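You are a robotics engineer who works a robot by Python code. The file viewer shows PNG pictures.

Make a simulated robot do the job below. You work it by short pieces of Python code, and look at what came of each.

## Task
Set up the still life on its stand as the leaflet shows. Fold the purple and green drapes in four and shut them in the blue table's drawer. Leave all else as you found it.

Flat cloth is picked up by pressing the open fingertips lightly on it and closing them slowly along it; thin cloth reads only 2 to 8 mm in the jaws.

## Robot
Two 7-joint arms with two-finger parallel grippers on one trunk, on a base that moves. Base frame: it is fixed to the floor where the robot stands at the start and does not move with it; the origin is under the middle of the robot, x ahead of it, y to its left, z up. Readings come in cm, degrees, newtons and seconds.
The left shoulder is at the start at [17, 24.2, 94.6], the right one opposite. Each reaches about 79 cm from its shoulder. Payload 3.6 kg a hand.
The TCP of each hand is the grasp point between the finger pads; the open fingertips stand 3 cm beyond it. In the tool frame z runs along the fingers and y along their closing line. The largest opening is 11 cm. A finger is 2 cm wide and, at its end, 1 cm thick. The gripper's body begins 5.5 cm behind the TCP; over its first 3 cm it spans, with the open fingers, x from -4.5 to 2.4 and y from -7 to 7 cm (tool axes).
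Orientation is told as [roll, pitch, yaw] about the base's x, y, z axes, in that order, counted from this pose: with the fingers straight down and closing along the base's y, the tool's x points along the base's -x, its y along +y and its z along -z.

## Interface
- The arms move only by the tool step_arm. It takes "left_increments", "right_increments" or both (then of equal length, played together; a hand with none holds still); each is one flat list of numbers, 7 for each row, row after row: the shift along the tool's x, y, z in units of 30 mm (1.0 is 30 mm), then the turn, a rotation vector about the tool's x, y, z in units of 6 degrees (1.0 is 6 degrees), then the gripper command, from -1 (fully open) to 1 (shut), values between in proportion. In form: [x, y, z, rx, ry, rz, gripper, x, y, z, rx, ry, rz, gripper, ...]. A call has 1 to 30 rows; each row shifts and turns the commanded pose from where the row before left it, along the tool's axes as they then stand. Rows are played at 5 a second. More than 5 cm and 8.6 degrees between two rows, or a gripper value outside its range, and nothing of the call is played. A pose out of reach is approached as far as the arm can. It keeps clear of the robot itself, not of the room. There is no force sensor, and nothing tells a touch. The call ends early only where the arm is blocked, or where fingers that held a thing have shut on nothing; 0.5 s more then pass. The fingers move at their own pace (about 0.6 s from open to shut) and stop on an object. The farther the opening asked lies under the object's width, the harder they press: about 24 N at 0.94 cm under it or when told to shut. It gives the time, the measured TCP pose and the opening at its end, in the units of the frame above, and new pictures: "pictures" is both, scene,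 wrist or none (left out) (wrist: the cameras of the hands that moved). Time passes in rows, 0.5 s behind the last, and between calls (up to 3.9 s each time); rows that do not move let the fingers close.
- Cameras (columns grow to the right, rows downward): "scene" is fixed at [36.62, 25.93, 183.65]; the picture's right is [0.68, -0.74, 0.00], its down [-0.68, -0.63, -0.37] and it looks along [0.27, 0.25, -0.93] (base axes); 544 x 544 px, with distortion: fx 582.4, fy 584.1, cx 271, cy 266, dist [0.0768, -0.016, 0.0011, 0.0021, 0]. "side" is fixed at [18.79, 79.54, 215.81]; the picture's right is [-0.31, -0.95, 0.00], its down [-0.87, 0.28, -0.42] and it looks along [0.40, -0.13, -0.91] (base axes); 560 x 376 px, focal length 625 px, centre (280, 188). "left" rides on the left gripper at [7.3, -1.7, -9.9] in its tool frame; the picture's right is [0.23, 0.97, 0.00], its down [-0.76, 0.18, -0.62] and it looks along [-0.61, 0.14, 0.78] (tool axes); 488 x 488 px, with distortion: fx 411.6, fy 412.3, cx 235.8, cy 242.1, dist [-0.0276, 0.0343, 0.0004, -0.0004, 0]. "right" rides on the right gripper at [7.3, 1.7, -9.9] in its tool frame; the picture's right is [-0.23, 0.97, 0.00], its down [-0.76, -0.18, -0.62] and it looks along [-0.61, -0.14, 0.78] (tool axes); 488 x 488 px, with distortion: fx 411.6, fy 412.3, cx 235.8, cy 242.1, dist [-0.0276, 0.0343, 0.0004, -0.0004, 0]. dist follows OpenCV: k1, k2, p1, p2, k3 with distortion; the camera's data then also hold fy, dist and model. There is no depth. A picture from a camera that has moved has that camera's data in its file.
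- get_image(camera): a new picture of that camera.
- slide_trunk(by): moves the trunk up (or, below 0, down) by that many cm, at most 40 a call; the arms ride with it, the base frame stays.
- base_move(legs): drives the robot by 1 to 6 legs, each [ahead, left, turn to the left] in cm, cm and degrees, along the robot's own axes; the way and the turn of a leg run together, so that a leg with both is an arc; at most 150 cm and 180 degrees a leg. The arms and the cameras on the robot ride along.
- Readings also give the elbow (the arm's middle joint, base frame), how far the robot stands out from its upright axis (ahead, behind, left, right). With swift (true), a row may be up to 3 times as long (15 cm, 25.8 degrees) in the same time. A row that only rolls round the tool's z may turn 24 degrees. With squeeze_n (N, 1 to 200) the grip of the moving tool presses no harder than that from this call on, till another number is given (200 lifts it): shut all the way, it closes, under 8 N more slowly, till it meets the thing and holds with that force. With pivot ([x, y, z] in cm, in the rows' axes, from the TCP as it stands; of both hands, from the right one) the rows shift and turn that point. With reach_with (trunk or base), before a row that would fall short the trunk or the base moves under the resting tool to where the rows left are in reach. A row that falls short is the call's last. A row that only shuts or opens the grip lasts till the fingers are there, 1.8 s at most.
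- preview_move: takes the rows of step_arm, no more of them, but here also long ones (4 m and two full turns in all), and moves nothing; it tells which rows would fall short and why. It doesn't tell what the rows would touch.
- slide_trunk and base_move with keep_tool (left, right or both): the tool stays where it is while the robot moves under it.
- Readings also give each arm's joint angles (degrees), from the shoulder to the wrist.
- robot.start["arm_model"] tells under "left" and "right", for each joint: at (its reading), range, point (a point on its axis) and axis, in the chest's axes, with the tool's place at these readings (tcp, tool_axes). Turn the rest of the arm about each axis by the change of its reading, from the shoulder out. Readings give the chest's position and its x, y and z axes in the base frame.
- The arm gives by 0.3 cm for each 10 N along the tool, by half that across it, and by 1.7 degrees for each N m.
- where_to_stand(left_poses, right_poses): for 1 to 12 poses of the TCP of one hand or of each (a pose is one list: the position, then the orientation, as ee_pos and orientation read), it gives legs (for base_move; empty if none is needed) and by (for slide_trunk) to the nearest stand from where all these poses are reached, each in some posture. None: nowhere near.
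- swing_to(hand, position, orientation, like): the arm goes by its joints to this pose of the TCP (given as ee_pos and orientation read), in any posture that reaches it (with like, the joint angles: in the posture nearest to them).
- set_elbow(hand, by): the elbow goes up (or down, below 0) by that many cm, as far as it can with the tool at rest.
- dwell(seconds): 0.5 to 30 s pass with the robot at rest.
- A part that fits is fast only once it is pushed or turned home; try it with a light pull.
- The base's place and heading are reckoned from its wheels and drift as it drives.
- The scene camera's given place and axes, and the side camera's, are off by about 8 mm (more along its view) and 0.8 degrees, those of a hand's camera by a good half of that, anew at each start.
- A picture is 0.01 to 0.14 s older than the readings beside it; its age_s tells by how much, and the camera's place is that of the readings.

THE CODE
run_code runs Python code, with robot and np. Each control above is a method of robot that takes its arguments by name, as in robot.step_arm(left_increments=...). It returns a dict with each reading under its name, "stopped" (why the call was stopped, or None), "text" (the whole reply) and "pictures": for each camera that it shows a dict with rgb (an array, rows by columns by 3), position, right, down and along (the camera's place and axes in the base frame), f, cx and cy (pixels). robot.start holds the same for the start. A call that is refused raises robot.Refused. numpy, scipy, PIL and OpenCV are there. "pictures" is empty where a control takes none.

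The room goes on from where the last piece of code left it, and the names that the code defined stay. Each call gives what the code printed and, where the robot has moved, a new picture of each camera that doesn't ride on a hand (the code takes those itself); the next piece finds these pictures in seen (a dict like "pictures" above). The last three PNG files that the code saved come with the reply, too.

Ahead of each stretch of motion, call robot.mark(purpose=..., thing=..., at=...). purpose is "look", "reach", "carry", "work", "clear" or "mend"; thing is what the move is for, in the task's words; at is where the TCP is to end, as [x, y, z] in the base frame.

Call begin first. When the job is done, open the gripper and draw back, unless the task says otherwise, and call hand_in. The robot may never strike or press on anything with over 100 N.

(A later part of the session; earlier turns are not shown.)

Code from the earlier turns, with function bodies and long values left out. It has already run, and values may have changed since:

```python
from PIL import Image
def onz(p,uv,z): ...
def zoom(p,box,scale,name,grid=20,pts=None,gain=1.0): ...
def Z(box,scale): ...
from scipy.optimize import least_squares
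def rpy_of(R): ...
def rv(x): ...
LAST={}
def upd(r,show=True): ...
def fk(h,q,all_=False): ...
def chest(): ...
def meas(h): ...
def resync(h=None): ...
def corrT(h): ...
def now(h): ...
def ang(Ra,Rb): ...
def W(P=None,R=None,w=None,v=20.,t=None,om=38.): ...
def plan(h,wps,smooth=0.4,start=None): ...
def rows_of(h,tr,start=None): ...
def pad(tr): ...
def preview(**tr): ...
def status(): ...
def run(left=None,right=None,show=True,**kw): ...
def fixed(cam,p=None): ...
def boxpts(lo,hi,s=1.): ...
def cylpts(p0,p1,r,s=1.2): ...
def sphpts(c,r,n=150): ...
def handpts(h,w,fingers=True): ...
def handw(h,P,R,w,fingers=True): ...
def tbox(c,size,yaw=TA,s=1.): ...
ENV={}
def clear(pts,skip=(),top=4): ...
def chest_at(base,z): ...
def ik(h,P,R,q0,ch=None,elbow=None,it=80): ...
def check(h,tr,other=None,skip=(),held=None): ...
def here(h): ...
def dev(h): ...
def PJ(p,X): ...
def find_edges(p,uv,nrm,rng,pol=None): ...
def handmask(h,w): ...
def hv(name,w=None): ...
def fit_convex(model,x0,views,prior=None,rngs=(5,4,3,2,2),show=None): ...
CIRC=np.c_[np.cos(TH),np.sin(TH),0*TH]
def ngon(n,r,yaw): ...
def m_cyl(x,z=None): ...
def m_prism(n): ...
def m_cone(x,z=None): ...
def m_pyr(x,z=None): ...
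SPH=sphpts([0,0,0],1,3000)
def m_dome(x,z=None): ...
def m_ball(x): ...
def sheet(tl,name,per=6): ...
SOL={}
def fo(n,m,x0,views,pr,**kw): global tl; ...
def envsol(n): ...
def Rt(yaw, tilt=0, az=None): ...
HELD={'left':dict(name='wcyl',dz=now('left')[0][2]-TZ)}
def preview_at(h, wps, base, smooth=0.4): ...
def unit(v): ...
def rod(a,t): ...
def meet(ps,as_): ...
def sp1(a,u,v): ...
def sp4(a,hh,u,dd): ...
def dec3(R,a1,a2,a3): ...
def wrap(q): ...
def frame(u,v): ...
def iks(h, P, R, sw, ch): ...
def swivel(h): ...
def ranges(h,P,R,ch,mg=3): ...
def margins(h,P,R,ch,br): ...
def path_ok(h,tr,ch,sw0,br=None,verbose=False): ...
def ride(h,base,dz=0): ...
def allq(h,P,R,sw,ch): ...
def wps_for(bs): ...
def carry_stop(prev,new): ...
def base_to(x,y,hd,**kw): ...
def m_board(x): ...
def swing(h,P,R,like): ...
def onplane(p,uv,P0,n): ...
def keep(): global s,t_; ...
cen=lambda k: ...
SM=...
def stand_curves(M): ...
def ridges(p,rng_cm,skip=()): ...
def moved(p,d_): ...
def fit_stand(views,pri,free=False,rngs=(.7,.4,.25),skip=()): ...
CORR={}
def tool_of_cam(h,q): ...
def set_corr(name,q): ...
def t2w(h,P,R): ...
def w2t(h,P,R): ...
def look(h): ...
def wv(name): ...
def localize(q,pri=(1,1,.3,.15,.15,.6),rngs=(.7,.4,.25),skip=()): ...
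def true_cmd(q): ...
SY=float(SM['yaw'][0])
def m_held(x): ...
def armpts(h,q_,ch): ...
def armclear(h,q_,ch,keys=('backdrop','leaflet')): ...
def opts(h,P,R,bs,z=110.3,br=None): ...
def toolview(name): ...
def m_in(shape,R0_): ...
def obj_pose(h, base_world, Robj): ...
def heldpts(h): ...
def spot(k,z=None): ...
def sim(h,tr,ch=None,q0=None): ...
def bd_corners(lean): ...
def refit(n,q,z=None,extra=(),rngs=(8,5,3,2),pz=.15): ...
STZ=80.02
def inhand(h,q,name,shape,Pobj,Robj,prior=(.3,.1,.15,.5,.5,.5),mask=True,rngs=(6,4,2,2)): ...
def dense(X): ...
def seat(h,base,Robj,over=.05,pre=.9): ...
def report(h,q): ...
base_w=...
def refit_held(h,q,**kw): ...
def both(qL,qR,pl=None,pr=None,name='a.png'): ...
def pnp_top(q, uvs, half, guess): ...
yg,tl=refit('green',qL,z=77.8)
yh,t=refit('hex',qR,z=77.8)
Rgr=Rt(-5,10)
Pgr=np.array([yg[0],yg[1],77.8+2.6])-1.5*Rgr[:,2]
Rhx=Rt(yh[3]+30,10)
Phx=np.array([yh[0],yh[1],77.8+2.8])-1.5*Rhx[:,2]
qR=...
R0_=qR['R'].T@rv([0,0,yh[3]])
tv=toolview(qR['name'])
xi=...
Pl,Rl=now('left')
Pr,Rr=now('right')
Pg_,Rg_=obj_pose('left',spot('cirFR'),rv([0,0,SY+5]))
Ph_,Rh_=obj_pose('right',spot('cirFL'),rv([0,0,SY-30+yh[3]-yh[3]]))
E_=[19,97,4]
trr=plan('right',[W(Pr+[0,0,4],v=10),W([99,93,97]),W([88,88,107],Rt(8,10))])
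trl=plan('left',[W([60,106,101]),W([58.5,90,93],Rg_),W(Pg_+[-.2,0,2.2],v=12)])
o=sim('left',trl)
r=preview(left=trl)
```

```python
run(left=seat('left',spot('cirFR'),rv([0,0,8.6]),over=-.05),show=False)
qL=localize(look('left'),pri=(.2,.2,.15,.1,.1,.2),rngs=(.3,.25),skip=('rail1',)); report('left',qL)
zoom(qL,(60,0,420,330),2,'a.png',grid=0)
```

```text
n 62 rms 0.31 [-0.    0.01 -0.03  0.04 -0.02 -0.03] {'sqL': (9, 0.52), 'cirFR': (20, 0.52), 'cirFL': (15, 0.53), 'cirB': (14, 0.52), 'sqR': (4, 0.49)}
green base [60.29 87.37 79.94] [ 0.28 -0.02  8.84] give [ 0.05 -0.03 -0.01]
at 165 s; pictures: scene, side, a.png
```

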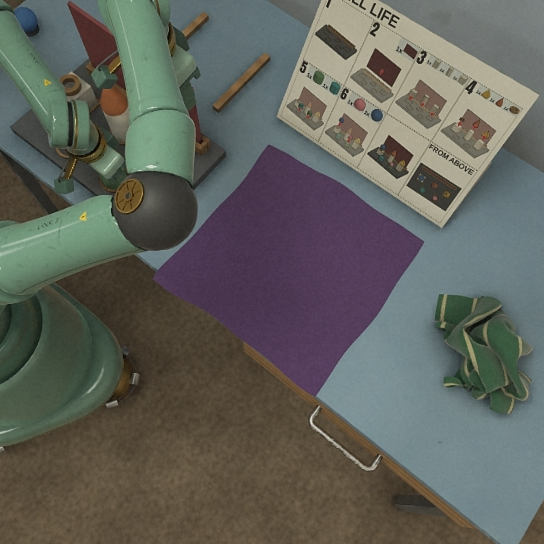

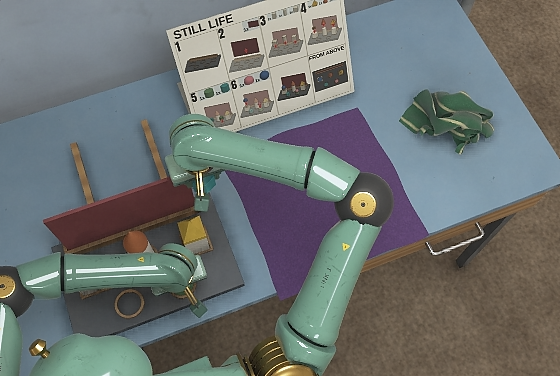

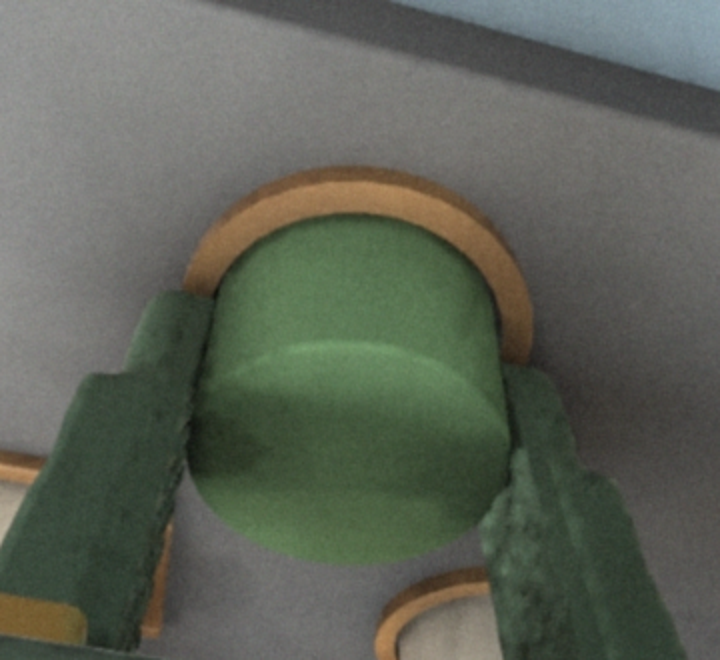

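```python
HELD.pop('left'); greenP=spot('cirFR'); ENV['green']=cylpts(greenP,greenP+[0,0,3.45],2.5)
def level_corr(h,keepP):
    # keep only the heading part of the hand's correction, about the given world point
    Rd,t=CORR[h]; yaw=np.degrees(np.arctan2(Rd[1,0],Rd[0,0])); Rn=rv([0,0,yaw]); p=Rd.T@(keepP-t); CORR[h]=(Rn,keepP-Rn@p)
level_corr('left',now('left')[0]); level_corr('right',np.array([68,95,88.]))
Pl,Rl=now('left'); Pba=np.array([73.6,130.3,82.4])
robot.mark(purpose='carry',thing='teal prism',at=Ph_.tolist())
trl=plan('left',[W(Pl+[0,0,.1],w=7.5,t=.6),W(Pl+[-1,0,7],v=14),W([58,106,96]),W([63,122,96]),W(Pba+[0,0,6],Rt(4))])
trr=plan('right',[W(t=1.6),W([61,84,104]),W([57.5,97,93],Rh_),W(Ph_+[-.2,0,2.2],v=12)])
check('left',trl[3:],trr[3:]);check('right',trr,trl,held=dense(heldpts('right')));o=sim('right',trr);r=preview(left=trl,right=trr)
if 'every row' in r['text']:
    run(left=trl,right=trr,show=False); qR=localize(look('right'),pri=(1,1,.3,.15,.15,.6),rngs=(1,.6,.3,.25),skip=('rail1',)); true_cmd(qR); qL=look('left'); true_cmd(qL)
    report('right',qR); print(spot('cirFL'))
    both(qL,qR,None,np.vstack([qR['ridge'],PJ(qR,qR['P']+heldpts('right')@qR['R'].T)]))
```

```text
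left 18 rows; least clearance: [(1.0, 'green', 0), (2.0, 'stand', 0), (3.4, 'pyr', 0), (3.5, 'ball', 17), (3.6, 'cone', 0), (5.3, 'box', 2)]
right 21 rows; least clearance: [(2.6, 'held/stand', 20), (3.6, 'stand', 20), (4.2, 'held/cube', 20), (4.2, 'held/table', 20), (4.3, 'cone', 20), (4.4, 'cube', 20)]
right min-norm sim: end [ 129.    4. -121.  119.  108.  -66.  129.] elbow [ 60.11  75.59 121.9 ] arm clearance [24. 24. 24. 24. 24. 24. 24. 24. 24. 24. 25. 25. 25. 24. 22. 21. 20. 19. 17. 16. 16.] err 0.01
21 rows: every row is in reach
n 53 rms 0.29 [-0.13  0.17  0.02  0.03 -0.03 -0.27] {'sqL': (5, 0.47), 'cirFR': (11, 0.52), 'cirFL': (25, 0.51), 'cirB': (5, 0.51), 'sqR': (7, 0.48)}
pose-cmd [-0.05  0.01 -0.02] [ 0.09  0.11 -0.13]
pose-cmd [-0.15  0.12  0.18] [ 0.25  0.07 -0.01]
hex base [59.05 99.51 82.22] [  0.07   0.13 -26.59] give [0. 0. 0.]
[59.44 99.36 80.02]
at 169 s; pictures: scene, side, a.png
```

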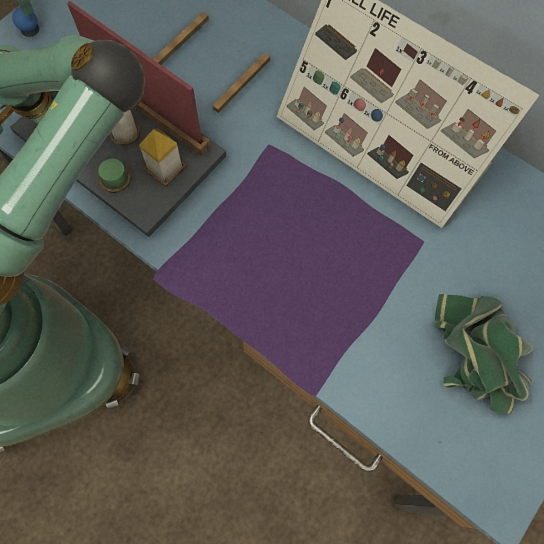

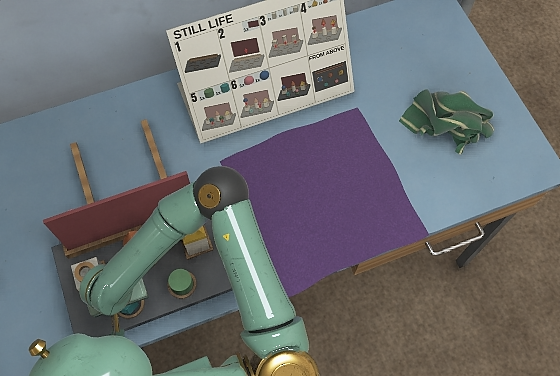

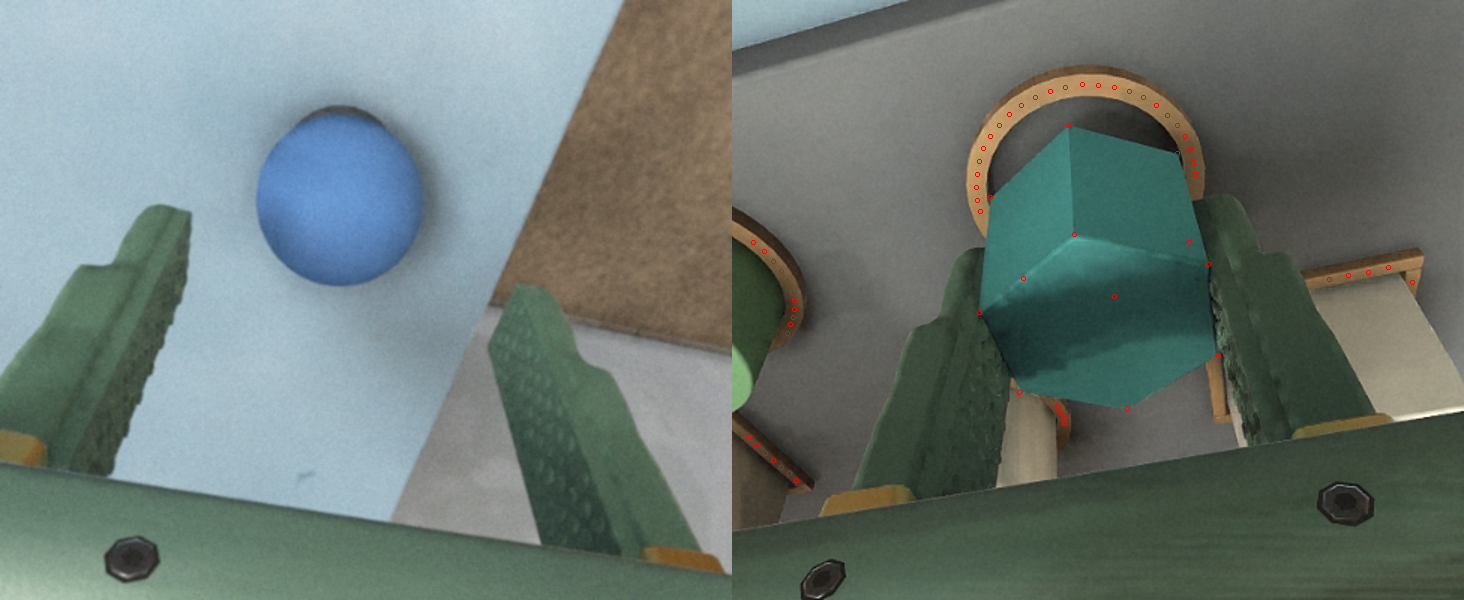

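```python
SOL['ball']=(m_ball,np.array([73.6,130.3,80.9,2.5]))
yb,tl=refit('ball',qL,pz=.4,rngs=(10,6,4,2)); 
Pba=yb[:3]+[0,0,1.5]
trl=plan('left',[W(Pba,Rt(4),v=7),W(t=.1),W(w=3.7,t=.7),W(t=.2)],smooth=.3)
run(left=trl,right=seat('right',spot('cirFL')+[-.03,0,0],rv([0,0,-26.5]),over=0))
qR=localize(look('right'),pri=(.2,.2,.15,.1,.1,.2),rngs=(.3,.25),skip=('rail1',)); report('right',qR); qL=look('left')
tl+=inhand('left',qL,'ball',SPH*2.5,yb[:3],np.eye(3),prior=(.3,.1,.3,.01,.01,.01))
both(qL,qR)
```

```text
ball [ 73.74 130.19  80.52   0.  ] was [ 73.6 130.3  80.9   2.5]
left world [ 73.69 130.12  82.13] [-0.1 -0.1  4.1] meas-cmd [-0.05 -0.07  0.11] [-0.1 -0.1  0.1] w 4.85 q [96.3, 48.2, -95.0, 88.5, 113.9, -94.9, 69.4] elb [50.21, 144.7, 106.61]
right world [59.26 99.37 84.26] [ -0.1 -10.1   3.7] meas-cmd [0.06 0.03 0.13] [-0.3 -0.1 -0. ] w 4.37 q [124.0, 4.9, -121.2, 117.9, 104.0, -68.8, 130.6] elb [61.11, 75.28, 119.3]
t 172.4 base [19.77, 97.21, 2.9] chest [28.09, 97.95, 110.19]
n 45 rms 0.43 [-0.01 -0.04 -0.03  0.03 -0.02  0.08] {'sqL': (4, 0.47), 'cirFR': (9, 0.51), 'cirFL': (21, 0.51), 'cirB': (8, 0.52), 'sqR': (3, 0.46)}
hex base [59.41 99.37 80.14] [ -0.19  -0.26 -26.49] give [-0.01  0.05  0.14]
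in hand ball guess [-0.04  0.02  1.54] fit [-0.03  0.04  1.5   0.    0.    0.  ]
at 172 s; pictures: scene, side, a.png
```

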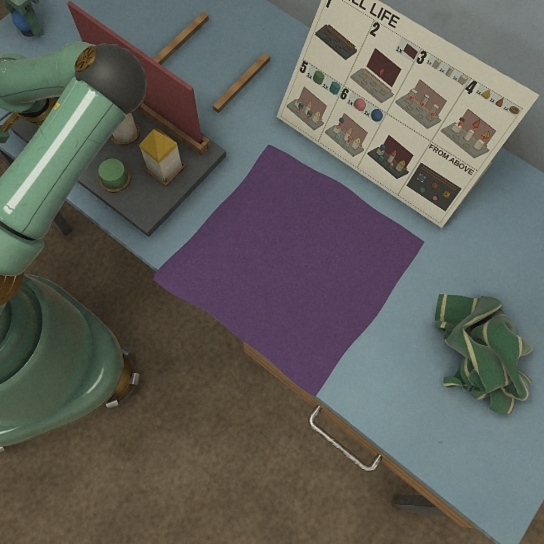

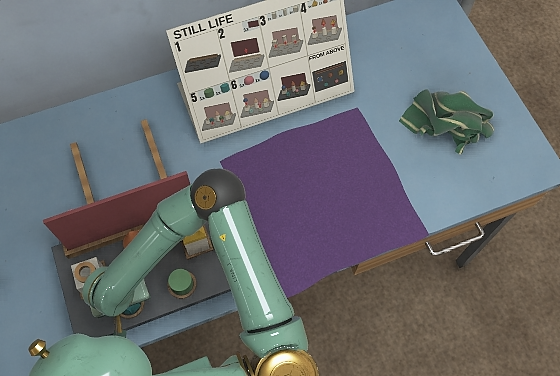

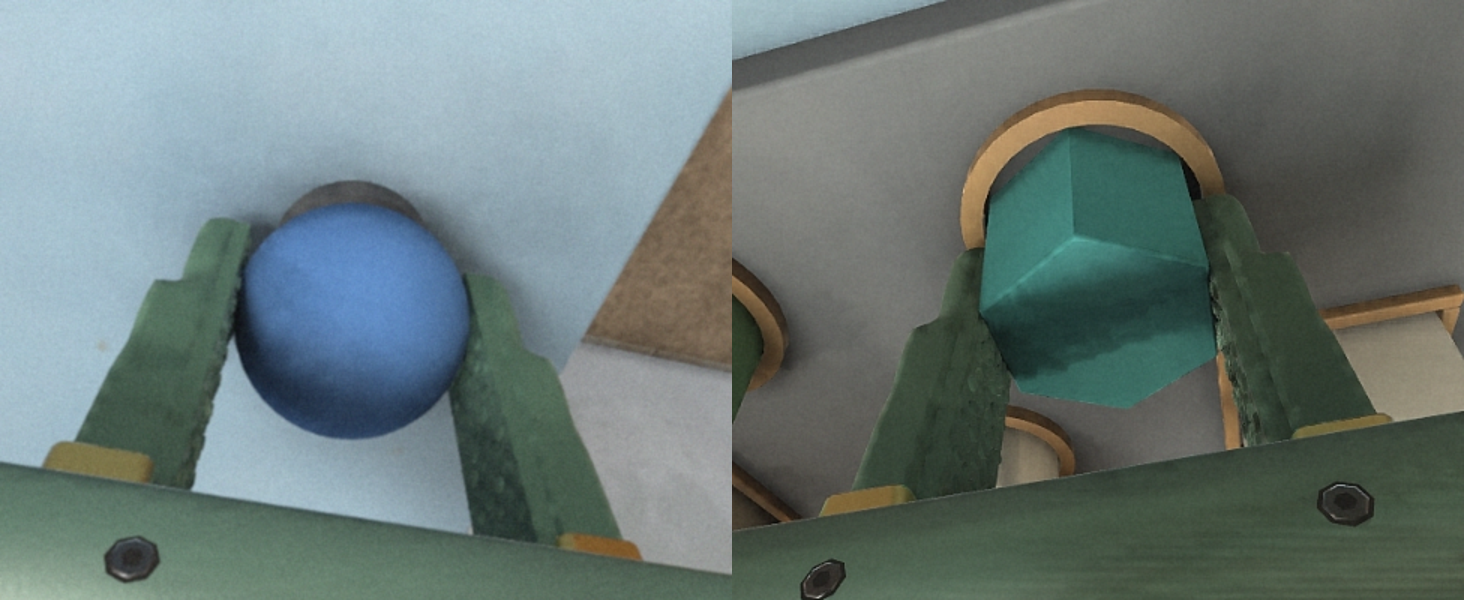

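```python
HELD.pop('right'); ENV['hex']=cylpts(spot('cirFL'),spot('cirFL')+[0,0,4],2.5); ENV.pop('ball'); HELD['left']['shape']=SPH[::10]*2.5
true_cmd(qL)
Pl,Rl=now('left');Pr,Rr=now('right'); ballP=np.array([67.25,105.94,STZ+5.6+1.3+2.19]); P,R=obj_pose('left',ballP,np.eye(3))
robot.mark(purpose='carry',thing='blue ball',at=P.tolist())
trr=plan('right',[W(Pr+[0,0,.1],w=7,t=.6),W(Pr+[-1,0,7],v=14),W([57.5,92,96]),W([62,62,100],Rt(4,0),w=8)])
trl=plan('left',[W(Pl+[0,0,5],v=10),W([69,124,95]),W(t=.5),W([67,112,96]),W(P+[0,0,3],R,v=12)])
check('right',trr[3:],trl[3:]);check('left',trl,trr,held=heldpts('left'));o=sim('right',trr);r=preview(left=trl,right=trr)
if 'every row' in r['text']:
    run(left=trl,right=trr,show=False); qL=localize(look('left'),pri=(1,1,.3,.15,.15,.4),skip=('rail1',)); true_cmd(qL); report('left',qL)
    zoom(qL,(0,0,488,400),2,'a.png',grid=0,pts=np.vstack([qL['ridge'],PJ(qL,np.vstack([CIRC[::2]*r_+[67.25,105.94,STZ+5.6+1.27] for r_ in(2.2,1.2)]))]))
```

```text
pose-cmd [-0.05 -0.02  0.04] [-0.18 -0.14  0.1 ]
right 15 rows; least clearance: [(0.8, 'hex', 0), (2.0, 'stand', 0), (3.6, 'table', 0), (3.7, 'cone', 0), (4.5, 'cube', 1), (5.7, 'green', 2)]
left 16 rows; least clearance: [(0.6, 'held/table', 0), (1.6, 'table', 0), (2.7, 'held/ring', 15), (3.0, 'backdrop', 10), (3.7, 'ring', 15), (4.0, 'held/cube', 15)]
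right min-norm sim: end [ 158.   79. -130.  122.  145. -119.   81.] elbow [ 39.28  44.14 115.36] arm clearance [15. 15. 15. 15. 16. 17. 19. 21. 22. 22. 22. 22. 22. 22. 23. 25. 26. 26.] err 0.01
18 rows: every row is in reach
n 23 rms 0.14 [ 0.05  0.16  0.07  0.01 -0.01 -0.19] {'cirB': (8, 0.53), 'sqL': (10, 0.45), 'rail-1': (5, 0.97)}
pose-cmd [ 0.15 -0.05 -0.05] [ 0.06  0.38 -0.09]
ball base [ 67.45 106.04  92.13] [ 0.06  0.37 -0.28] give [0. 0. 0.]
at 177 s; pictures: scene, side, a.png
```

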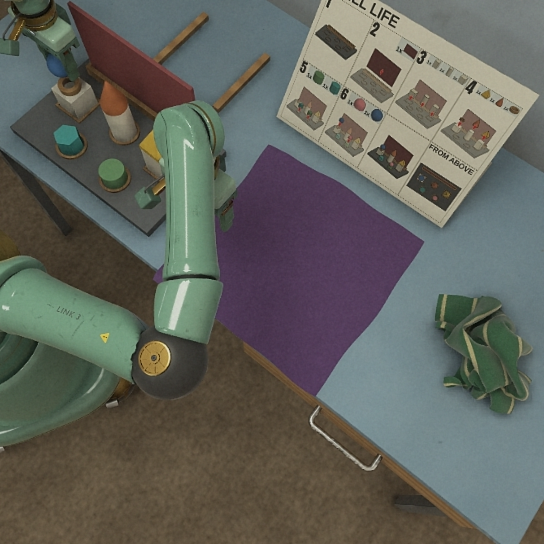

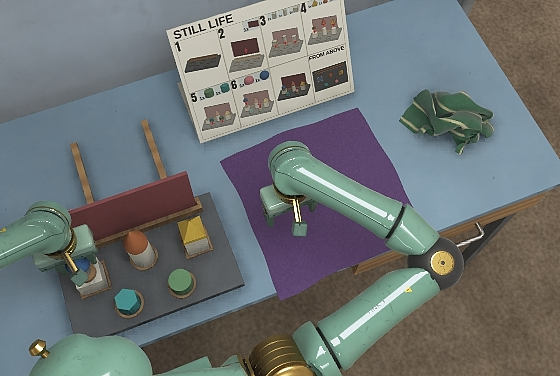

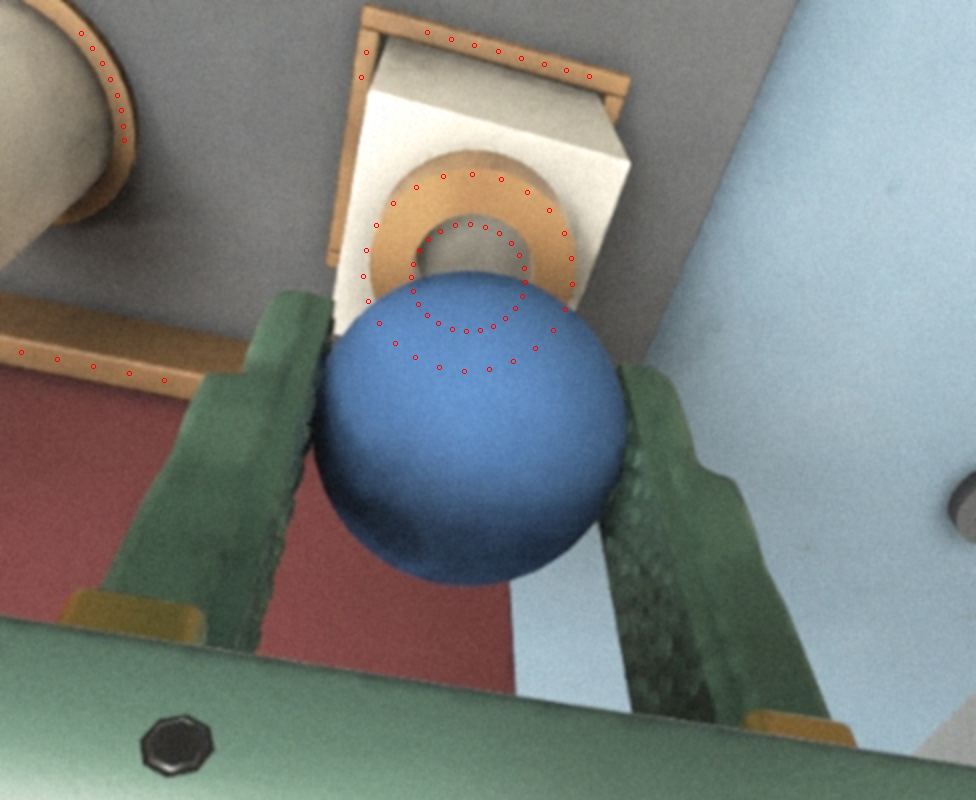

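```python
g2=Z((0,0),2); hp=onz(qL,np.array([g2(*u) for u in((472,214),(417,262),(532,270),(432,228),(516,231))]),STZ+5.6+1.27)
res=least_squares(lambda x:np.linalg.norm(hp[:,:2]-x[:2],axis=1)-x[2],[67.1,106,1.2]); print(res.x)
ballP=np.r_[res.x[:2],STZ+5.6+1.27+np.sqrt(2.5**2-res.x[2]**2)]
run(left=seat('left',ballP,np.eye(3),over=-.08),show=False); qL=look('left'); report('left',qL); print(ballP)
zoom(qL,(60,0,420,330),2,'a.png',grid=0)
```

```text
[ 67.   105.98   1.21]
ball base [ 67.03 105.94  89.  ] [ 0.06 -0.27  0.28] give [ 0.02 -0.05  0.  ]
[ 67.   105.98  89.08]
at 178 s; pictures: scene, side, a.png
```

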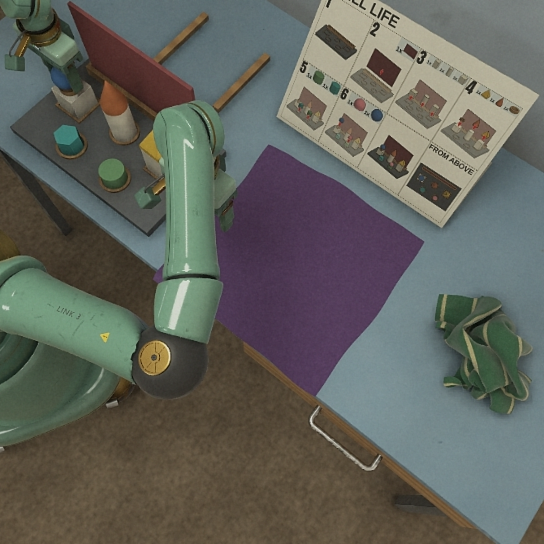

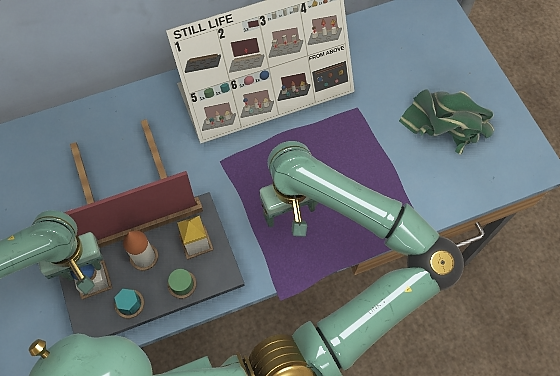

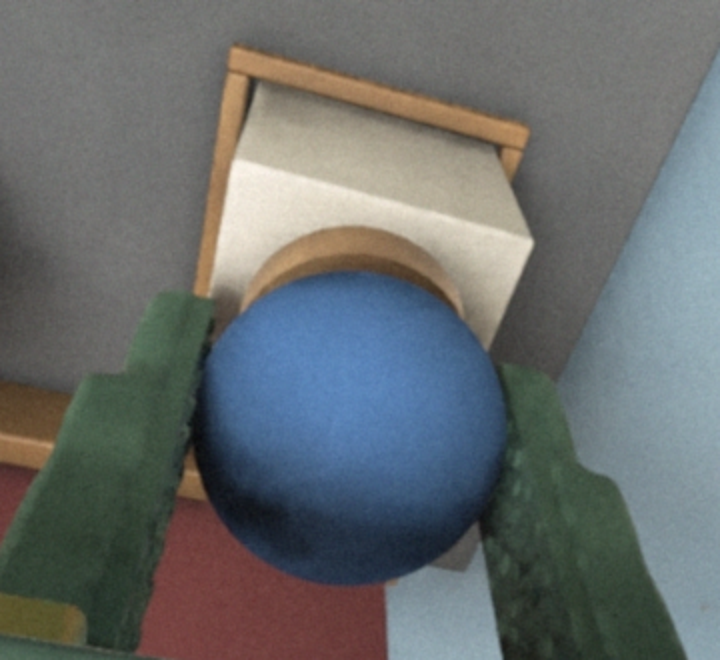

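```python
HELD.pop('left'); ENV['ball']=SPH[::10]*2.5+ballP
level_corr('left',now('left')[0])
Pl,Rl=now('left'); Pdo=np.array([83.78,107.8,81.05]); Rdo=Rt(-174)
robot.mark(purpose='reach',thing='pink dome',at=Pdo.tolist())
trl=plan('left',[W(Pl+[0,0,-.1],t=.2),W(w=5.4,t=.5),W(w=7.5,t=.4),W(Pl+[0,0,6.5],v=12),W([68,117,98],Rt(-22)),W([75,122,98],Rt(-70)),W([84,119,96],Rt(-130),w=6.8),W(Pdo+[.5,3,10],Rdo),W(Pdo+[0,0,3.5],v=10)])
check('left',trl[5:]);o=sim('left',trl);r=preview(left=trl)
```

```text
left 33 rows; least clearance: [(0.9, 'ball', 0), (1.4, 'ring', 0), (2.0, 'cube', 0), (2.3, 'dome', 32), (2.9, 'st1', 32), (3.4, 'backdrop', 32)]
left min-norm sim: end [  85.   -1.  -56.   44.   94. -121. -100.] elbow [ 58.73 120.95 101.24] arm clearance [ 9.  9.  9.  9.  9.  9. 10. 11. 13. 14. 14. 15. 16. 16. 16. 16. 16. 17. 17. 17. 17. 16. 16. 16. 15. 15. 14. 13. 12. 10.  9.  8.  6.  5.  3.  2.  0. -0.] err 0.02
38 rows: every row is in reach
at 178 s; pictures: scene, side
```

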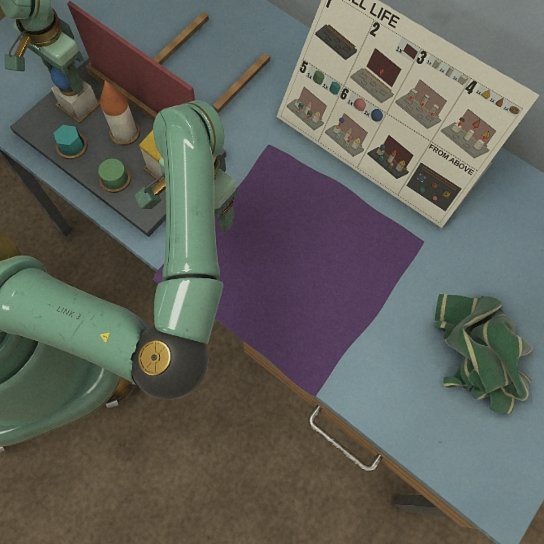

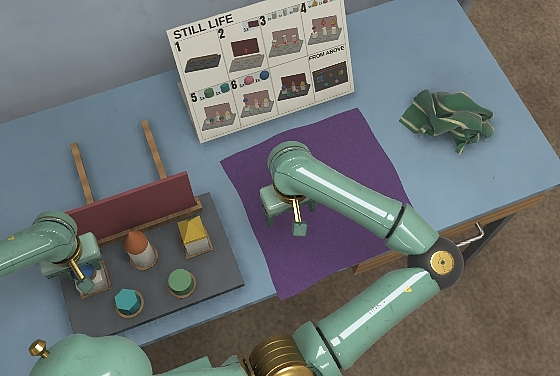

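```python
for bs in([19.3,97,3.5],[26,100,-5],[26,108,-10],[28,105,-15],[26,115,-10]):
    print(bs,'pick',opts('left',Pdo,Rdo,bs)); print('     place',opts('left',np.array([60,87.4,86.7]),Rt(-30),bs))
print(opts('left',Pdo,Rdo,[24,100,0],118))
```

```text
[19.3, 97, 3.5] pick L=57.6 | -10: m27 c-1 (108,-102,-104) | 10: m26 c-0 (122,-91,-108) | 30: m24 c0 (137,-82,-114) | 50: m7 c0 (155,-73,-122) | 70: -
     place L=46.6 | -10: m14 c11 (117,-114,102) | 10: m13 c13 (121,-94,93) | 30: m10 c13 (129,-76,83) | 50: m3 c13 (141,-60,70) | 70: -
[26, 100, -5] pick L=48.3 | -10: m49 c2 (108,-107,-77) | 10: m43 c2 (114,-88,-83) | 30: m22 c3 (123,-71,-91) | 50: m4 c3 (137,-56,-103) | 70: -
     place L=41.6 | -10: m18 c3 (118,-116,122) | 10: m16 c8 (119,-93,112) | 30: m12 c13 (124,-73,102) | 50: m5 c13 (134,-55,89) | 70: -
[26, 108, -10] pick L=49.1 | -10: m45 c2 (109,-107,-70) | 10: m43 c3 (115,-89,-76) | 30: m23 c3 (124,-72,-84) | 50: m6 c3 (138,-57,-95) | 70: -
     place L=46.7 | -10: m10 c4 (117,-114,120) | 10: m9 c8 (121,-94,111) | 30: m5 c13 (129,-76,101) | 50: - | 70: -
[28, 105, -15] pick L=43.8 | -10: m46 c3 (108,-108,-64) | 10: m42 c3 (111,-88,-70) | 30: m19 c3 (117,-68,-78) | 50: m1 c3 (128,-50,-89) | 70: -
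     place L=41.2 | -10: m19 c-0 (118,-116,131) | 10: m18 c6 (119,-93,122) | 30: m14 c12 (123,-73,112) | 50: m7 c13 (133,-54,99) | 70: -
[26, 115, -10] pick L=52.6 | -10: m32 c2 (109,-105,-70) | 10: m31 c3 (118,-89,-76) | 30: m25 c3 (129,-75,-83) | 50: m8 c3 (145,-62,-94) | 70: -
     place L=53.2 | -10: - | 10: - | 30: - | 50: - | 70: -
L=57.3 | -10: m29 c0 (101,-92,-103) | 10: m28 c1 (115,-82,-106) | 30: m23 c1 (130,-72,-112) | 50: m4 c1 (148,-63,-120) | 70: -
at 178 s; pictures: none, as the robot has not moved
```

```python
trl=plan('left',[W(Pl+[0,0,-.1],t=.2),W(w=5.4,t=.5),W(w=7.5,t=.4),W(Pl+[0,0,6.5],v=12),W([68,117,98],Rt(-22)),W([75,122,98],Rt(-70))])
run(left=trl,show=False)
r=base_w(26,104,-8,keep_tool='left'); status()
qL=look('left')
trl=plan('left',[W([84,119,96],Rt(-130),w=6.8),W(Pdo+[.5,3,10],Rdo),W(Pdo+[0,0,4],v=10)])
check('left',trl);o=sim('left',trl);print(swivel('left'))
zoom(qL,(0,0,488,400),1.5,'a.png',grid=0,pts=qL and PJ(qL,stand_curves(SM)[0][::3]))
```

```text
left world [ 74.88 122.02  98.14] [  0.4  -0.1 -69.6] meas-cmd [0. 0. 0.] [0. 0. 0.] w 7.58 q [108.9, 55.2, -82.6, 117.7, 140.3, -122.7, 43.7] elb [63.52, 147.39, 112.1]
right world [ 60.76  61.07 100.09] [-0.2 -0.3 -7.5] meas-cmd [0. 0. 0.] [0. 0. 0.] w 7.96 q [148.2, 79.9, -119.5, 122.0, 145.6, -122.0, 83.0] elb [35.11, 48.0, 114.41]
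t 186.2 base [26.38, 104.25, -8.8] chest [34.74, 103.07, 110.27]
left 20 rows; least clearance: [(2.6, 'dome', 19), (3.4, 'backdrop', 19), (3.4, 'st1', 19), (4.1, 'table', 19), (7.3, 'rail', 16), (10.1, 'stand', 14)]
left min-norm sim: end [  74.   18.  -56.   84.  111. -139.  -61.] elbow [ 68.28 130.13  96.41] arm clearance [17. 17. 16. 16. 16. 16. 16. 16. 16. 15. 14. 12. 11. 10.  8.  7.  5.  3.  2.  2.] err 0.01
-4.162558961530367
at 186 s; pictures: scene, side, a.png
```

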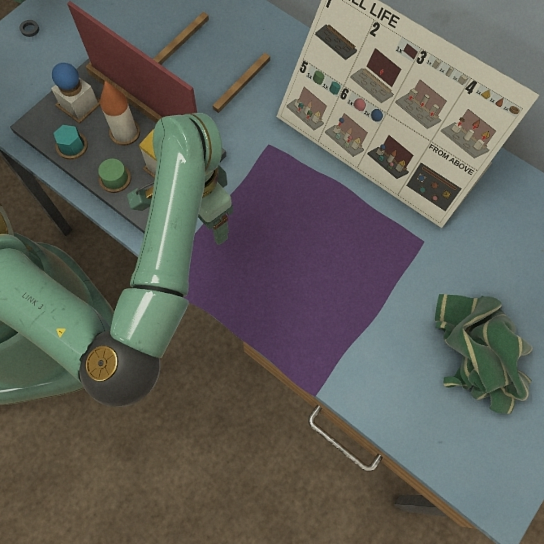

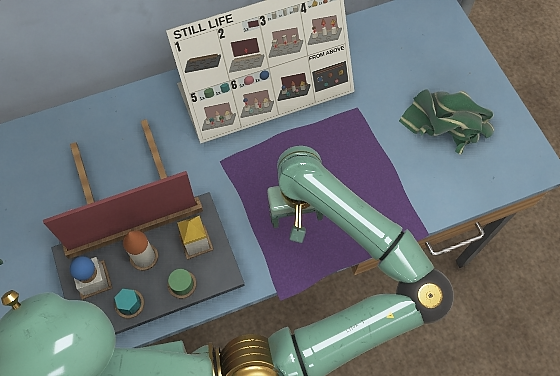

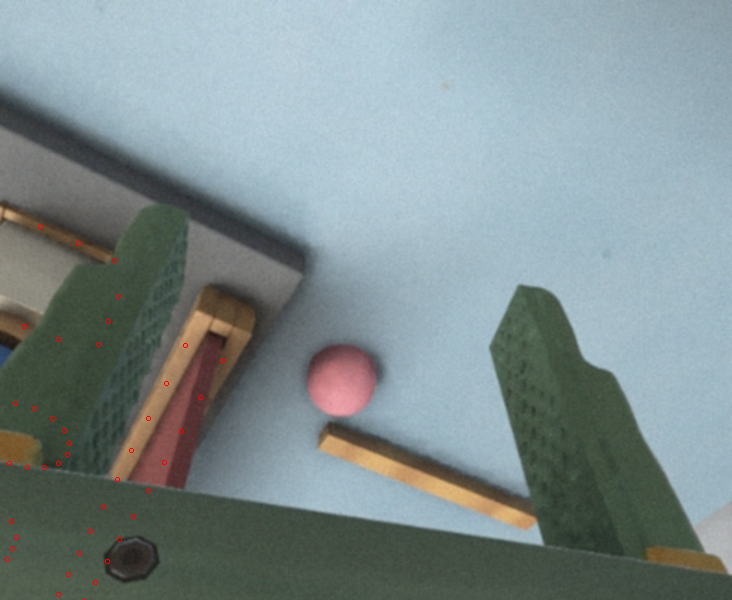

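```python
true_cmd(qL); SOL['dome']=(m_dome,np.array([83.75,107.8,2.05,1.1])); yd,tl=refit('dome',qL,z=77.85); qL0=qL
r=upd(robot.set_elbow(hand='left',by=11),False); print(swivel('left'))
Rdo=Rt(-179); Pdo=np.array([yd[0],yd[1],81.05])
trl=plan('left',[W([84,119,96],Rt(-130),w=6.3),W(Pdo+[.5,3,10],Rdo),W(Pdo+[0,0,4],v=10)])
check('left',trl);o=sim('left',trl)
if min(k[3] for k in o)>2.5:
    run(left=trl); print(swivel('left'),armclear('left',LAST['left_joint angles'],chest())); qL=look('left'); true_cmd(qL)
    xd,t=fit_convex(lambda x:m_dome(x[:4],x[4]),[yd[0],yd[1],2.05,1.1,77.85],[qL],[1,1,.03,.2,.15],rngs=(10,6,4,2)); print(xd)
    zoom(qL,(0,0,488,400),1.5,'a.png',grid=0,pts=PJ(qL,m_dome(xd[:4],xd[4])[:96:3]))
```

```text
pose-cmd [ 0.03  0.06 -0.07] [-0.13 -0.01  0.  ]
dome [ 83.81 107.86  77.89   0.  ] was [ 83.75 107.8    2.05   1.1 ]
21.78566375663979
left 20 rows; least clearance: [(2.4, 'dome', 19), (3.2, 'backdrop', 19), (3.5, 'st1', 19), (4.1, 'table', 19), (7.1, 'rail', 16), (10.3, 'stand', 14)]
left min-norm sim: end [ 103.   24. -101.   84.  120.  -95.  -83.] elbow [ 70.98 132.35 109.34] arm clearance [17. 17. 16. 16. 16. 16. 16. 16. 15. 15. 14. 13. 12. 11. 10.  9.  7.  6.  5.  4.] err 0.01
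left world [ 83.76 107.81  85.15] [   0.1   -0.1 -179. ] meas-cmd [-0.05 -0.04  0.1 ] [-0.1  0.1 -0. ] w 6.29 q [103.3, 24.3, -100.6, 84.5, 119.6, -95.0, -82.6] elb [70.9, 132.39, 109.3]
right world [ 60.74  61.06 100.1 ] [-0.2 -0.3 -7.5] meas-cmd [-0.02 -0.01  0.01] [0. 0. 0.] w 7.96 q [148.0, 79.9, -119.6, 122.0, 145.4, -121.9, 82.9] elb [35.09, 48.0, 114.48]
t 192.2 base [26.38, 104.25, -8.8] chest [34.69, 103.08, 110.37]
8.057539494064374 4.436105553497205
pose-cmd [-0.01  0.03  0.02] [-0.14  0.24 -0.02]
[ 83.83 107.79   2.07   1.04  77.87]
at 192 s; pictures: scene, side, a.png
```

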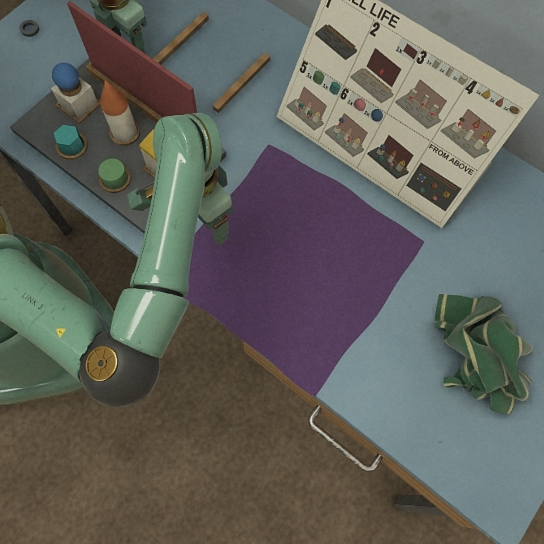

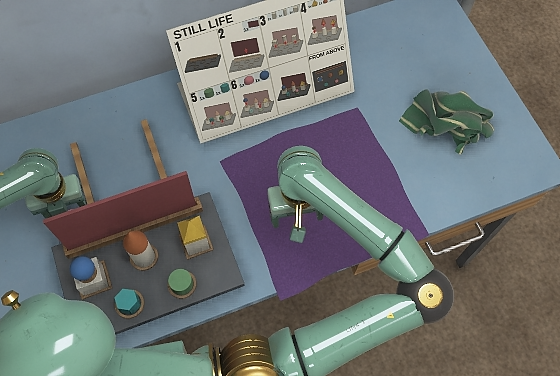

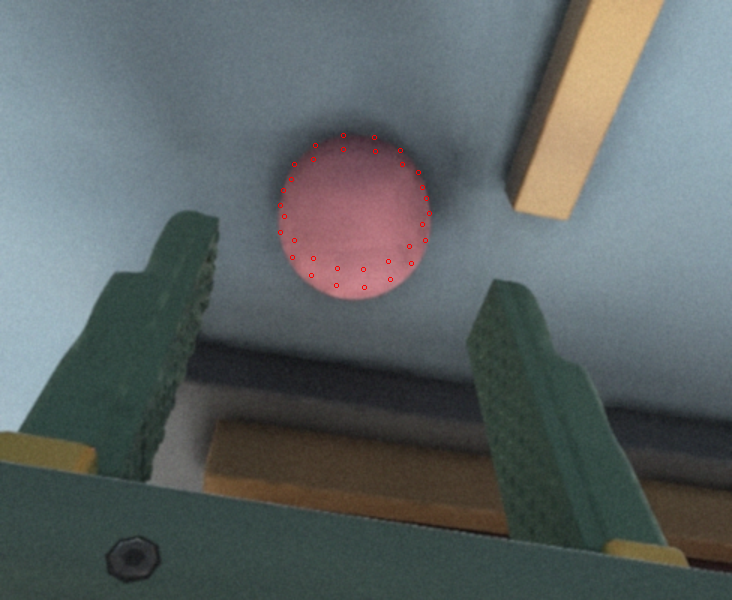

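```python
Pdo=np.array([xd[0]-.05,xd[1],xd[4]+3.17])
run(left=plan('left',[W(Pdo,Rdo,v=5,w=5.6),W(t=.1),W(w=2.9,t=.7),W(t=.2)],smooth=.3))
qL=look('left'); true_cmd(qL); ENV.pop('dome')
dshape=m_dome([0,0,2.07,1.05],0); dshape=np.vstack([dshape[:96],dshape[96::4]])
tl=inhand('left',qL,'dome',dshape,np.r_[xd[:2],xd[4]],rv([0,0,-179]),prior=(.3,.1,.15,.1,.1,.01))
domeP=np.r_[60.27,87.37,STZ+3.42]; P,R=obj_pose('left',domeP,rv([0,0,-5])); print(P,rpy_of(R))
trl=plan('left',[W(Pdo+[0,0,3],v=8),W([84.5,111,94]),W([83,116,104],Rt(-135)),W([72,110,106],Rt(-85)),W([60,98,103],Rt(-35)),W([58.5,88.5,95],R),W(P+[0,0,2.5],v=12)])
check('left',trl,here('right'),held=heldpts('left'));o=sim('left',trl);r=preview(left=trl)
sheet(tl,'a.png',1)
```

```text
left world [ 83.78 107.79  81.06] [  -0.4    0.1 -178.9] meas-cmd [-0.01  0.    0.02] [ 0.4 -0.1  0.1] w 4.0 q [98.5, 23.2, -101.0, 82.1, 114.3, -91.8, -84.2] elb [70.9, 131.8, 106.8]
right world [ 60.73  61.04 100.09] [-0.2 -0.3 -7.5] meas-cmd [-0.03 -0.03  0.  ] [0. 0. 0.] w 7.96 q [148.0, 79.9, -119.6, 122.0, 145.4, -121.9, 82.9] elb [35.09, 48.0, 114.48]
t 195.8 base [26.37, 104.24, -8.8] chest [34.68, 103.07, 110.37]
pose-cmd [ 0.06  0.08 -0.04] [0.32 0.1  0.04]
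in hand dome guess [-0.01  0.1   3.13] fit [-0.02  0.01  3.19 -0.    0.   -0.  ]
[60.25 87.38 86.63] [-0.32 -0.1  -4.96]
left 33 rows; least clearance: [(0.2, 'held/table', 0), (0.4, 'table', 0), (1.5, 'st1', 0), (2.1, 'held/st1', 0), (2.5, 'held/green', 32), (2.7, 'green', 32)]
left min-norm sim: end [ 142.  -22. -124.   96.  149.  -54.  105.] elbow [ 60.57 109.52 126.34] arm clearance [ 2.  3.  4.  7. 10. 12. 14. 15. 17. 19. 20. 21. 21. 21. 21. 21. 21. 21. 21. 21. 21. 22. 22. 22. 23. 22. 21. 20. 19. 17. 16. 14. 14.] err 0.03
33 rows: every row is in reach
at 196 s; pictures: scene, side, a.png
```

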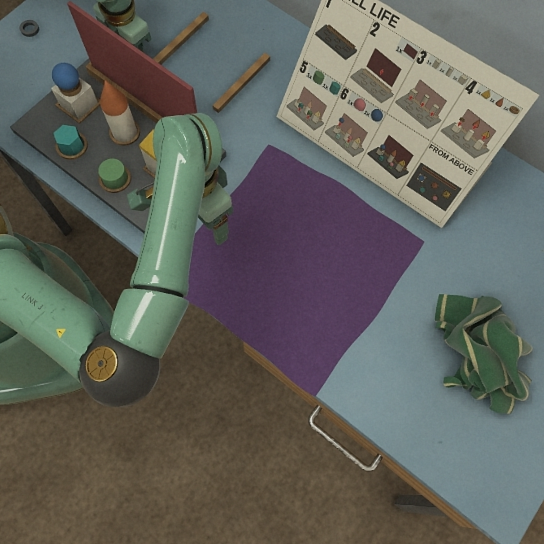

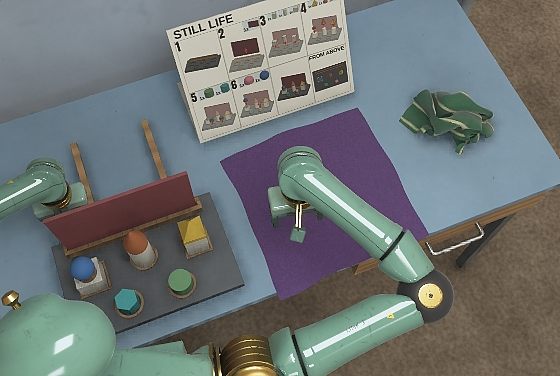

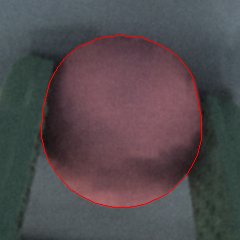

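```python
trl=plan('left',[W(Pdo+[0,0,3],v=10),W([84.5,111,94],Rt(-172)),W([83,116,104],Rt(-135),om=42),W([72,110,106],Rt(-85),om=42),W([60,98,103],Rt(-35),om=42),W([58.5,88.5,95],R,om=42),W(P+[0,0,2.5],v=14)])
check('left',trl[2:],here('right'),held=heldpts('left'),skip=('st1','green','stand','rail')); print(len(trl))
robot.mark(purpose='carry',thing='pink dome',at=P.tolist())
run(left=trl); qL=localize(look('left'),pri=(1,1,.3,.15,.15,.4),skip=('rail1',)); true_cmd(qL); report('left',qL)
zoom(qL,(0,0,488,400),2,'a.png',grid=0,pts=np.vstack([qL['ridge'],PJ(qL,CIRC[::2]*2.5+domeP)]))
```

```text
left 27 rows; least clearance: [(2.8, 'cone', 26), (3.3, 'held/backdrop', 11), (3.6, 'backdrop', 0), (4.6, 'held/box', 26), (4.6, 'held/table', 0), (4.6, 'pyr', 26)]
29
left world [60.09 87.4  89.02] [-0.4 -0.5 -5. ] meas-cmd [-0.15  0.02 -0.11] [-0.1 -0.4 -0. ] w 4.0 q [129.5, -15.1, -113.6, 97.1, 133.3, -69.1, 121.7] elb [65.31, 112.09, 121.7]
right world [ 60.75  61.03 100.08] [-0.2 -0.3 -7.5] meas-cmd [-0.01 -0.04 -0.01] [0. 0. 0.] w 7.96 q [148.3, 79.9, -119.5, 122.0, 145.7, -122.2, 83.1] elb [35.1, 48.0, 114.41]
t 202.1 base [26.37, 104.25, -8.8] chest [34.73, 103.05, 110.23]
n 54 rms 0.22 [-0.08 -0.42 -0.06  0.18 -0.68  0.24] {'sqL': (6, 0.48), 'cirFL': (17, 0.54), 'sqR': (5, 0.5), 'cirFR': (26, 0.52)}
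pose-cmd [-0.11  0.07 -0.2 ] [-0.2  -0.36 -0.09]
dome base [60.24 87.07 85.77] [ 0.08 -1.04 -4.86] give [0. 0. 0.]
at 202 s; pictures: scene, side, a.png
```

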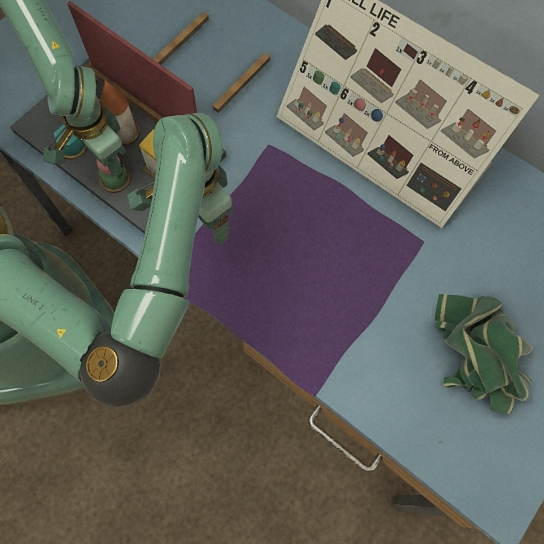

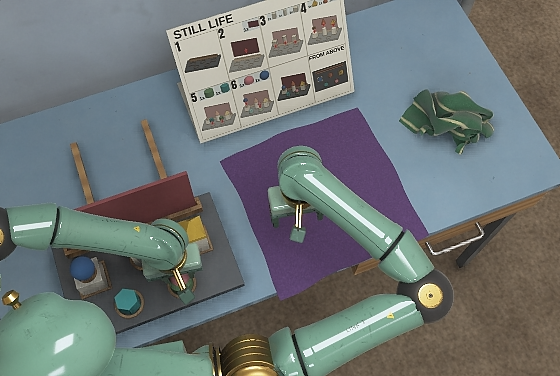

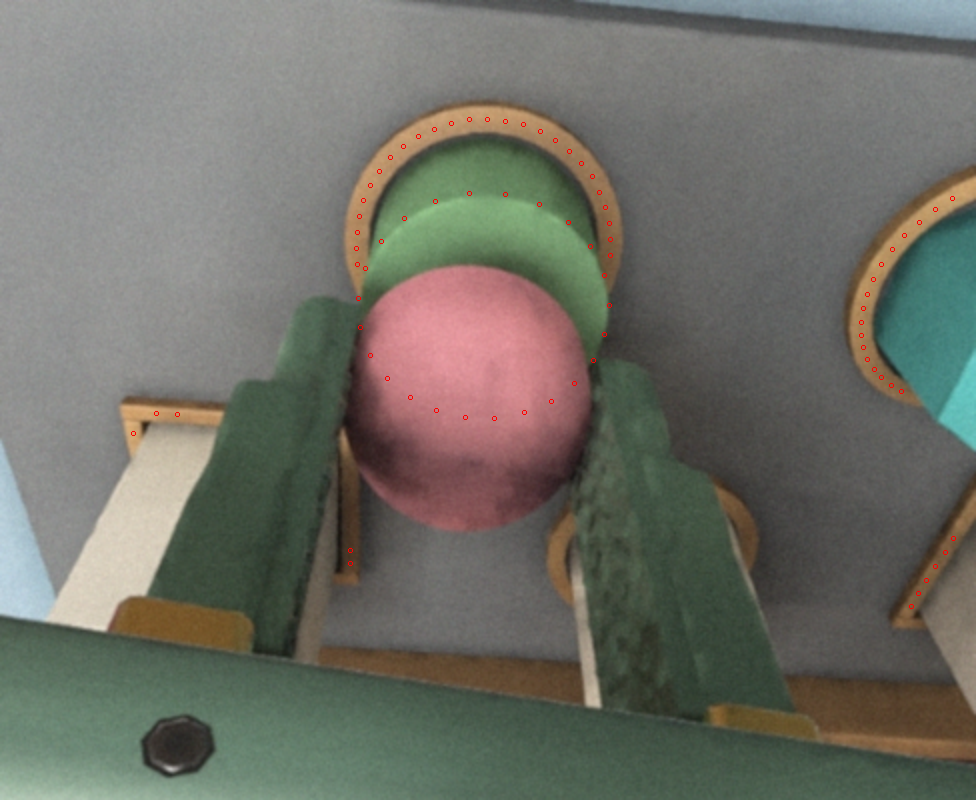

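```python
domeP=np.r_[60.33,87.39,STZ+3.42]
run(left=seat('left',domeP,rv([0,-.3,-5]),over=-.12),show=False); qL=look('left'); report('left',qL)
zoom(qL,(60,0,420,330),2,'a.png',grid=0)
```

```text
dome base [60.33 87.31 83.61] [-0.23 -0.24 -4.77] give [ 0.01 -0.07  0.29]
at 204 s; pictures: scene, side, a.png
```

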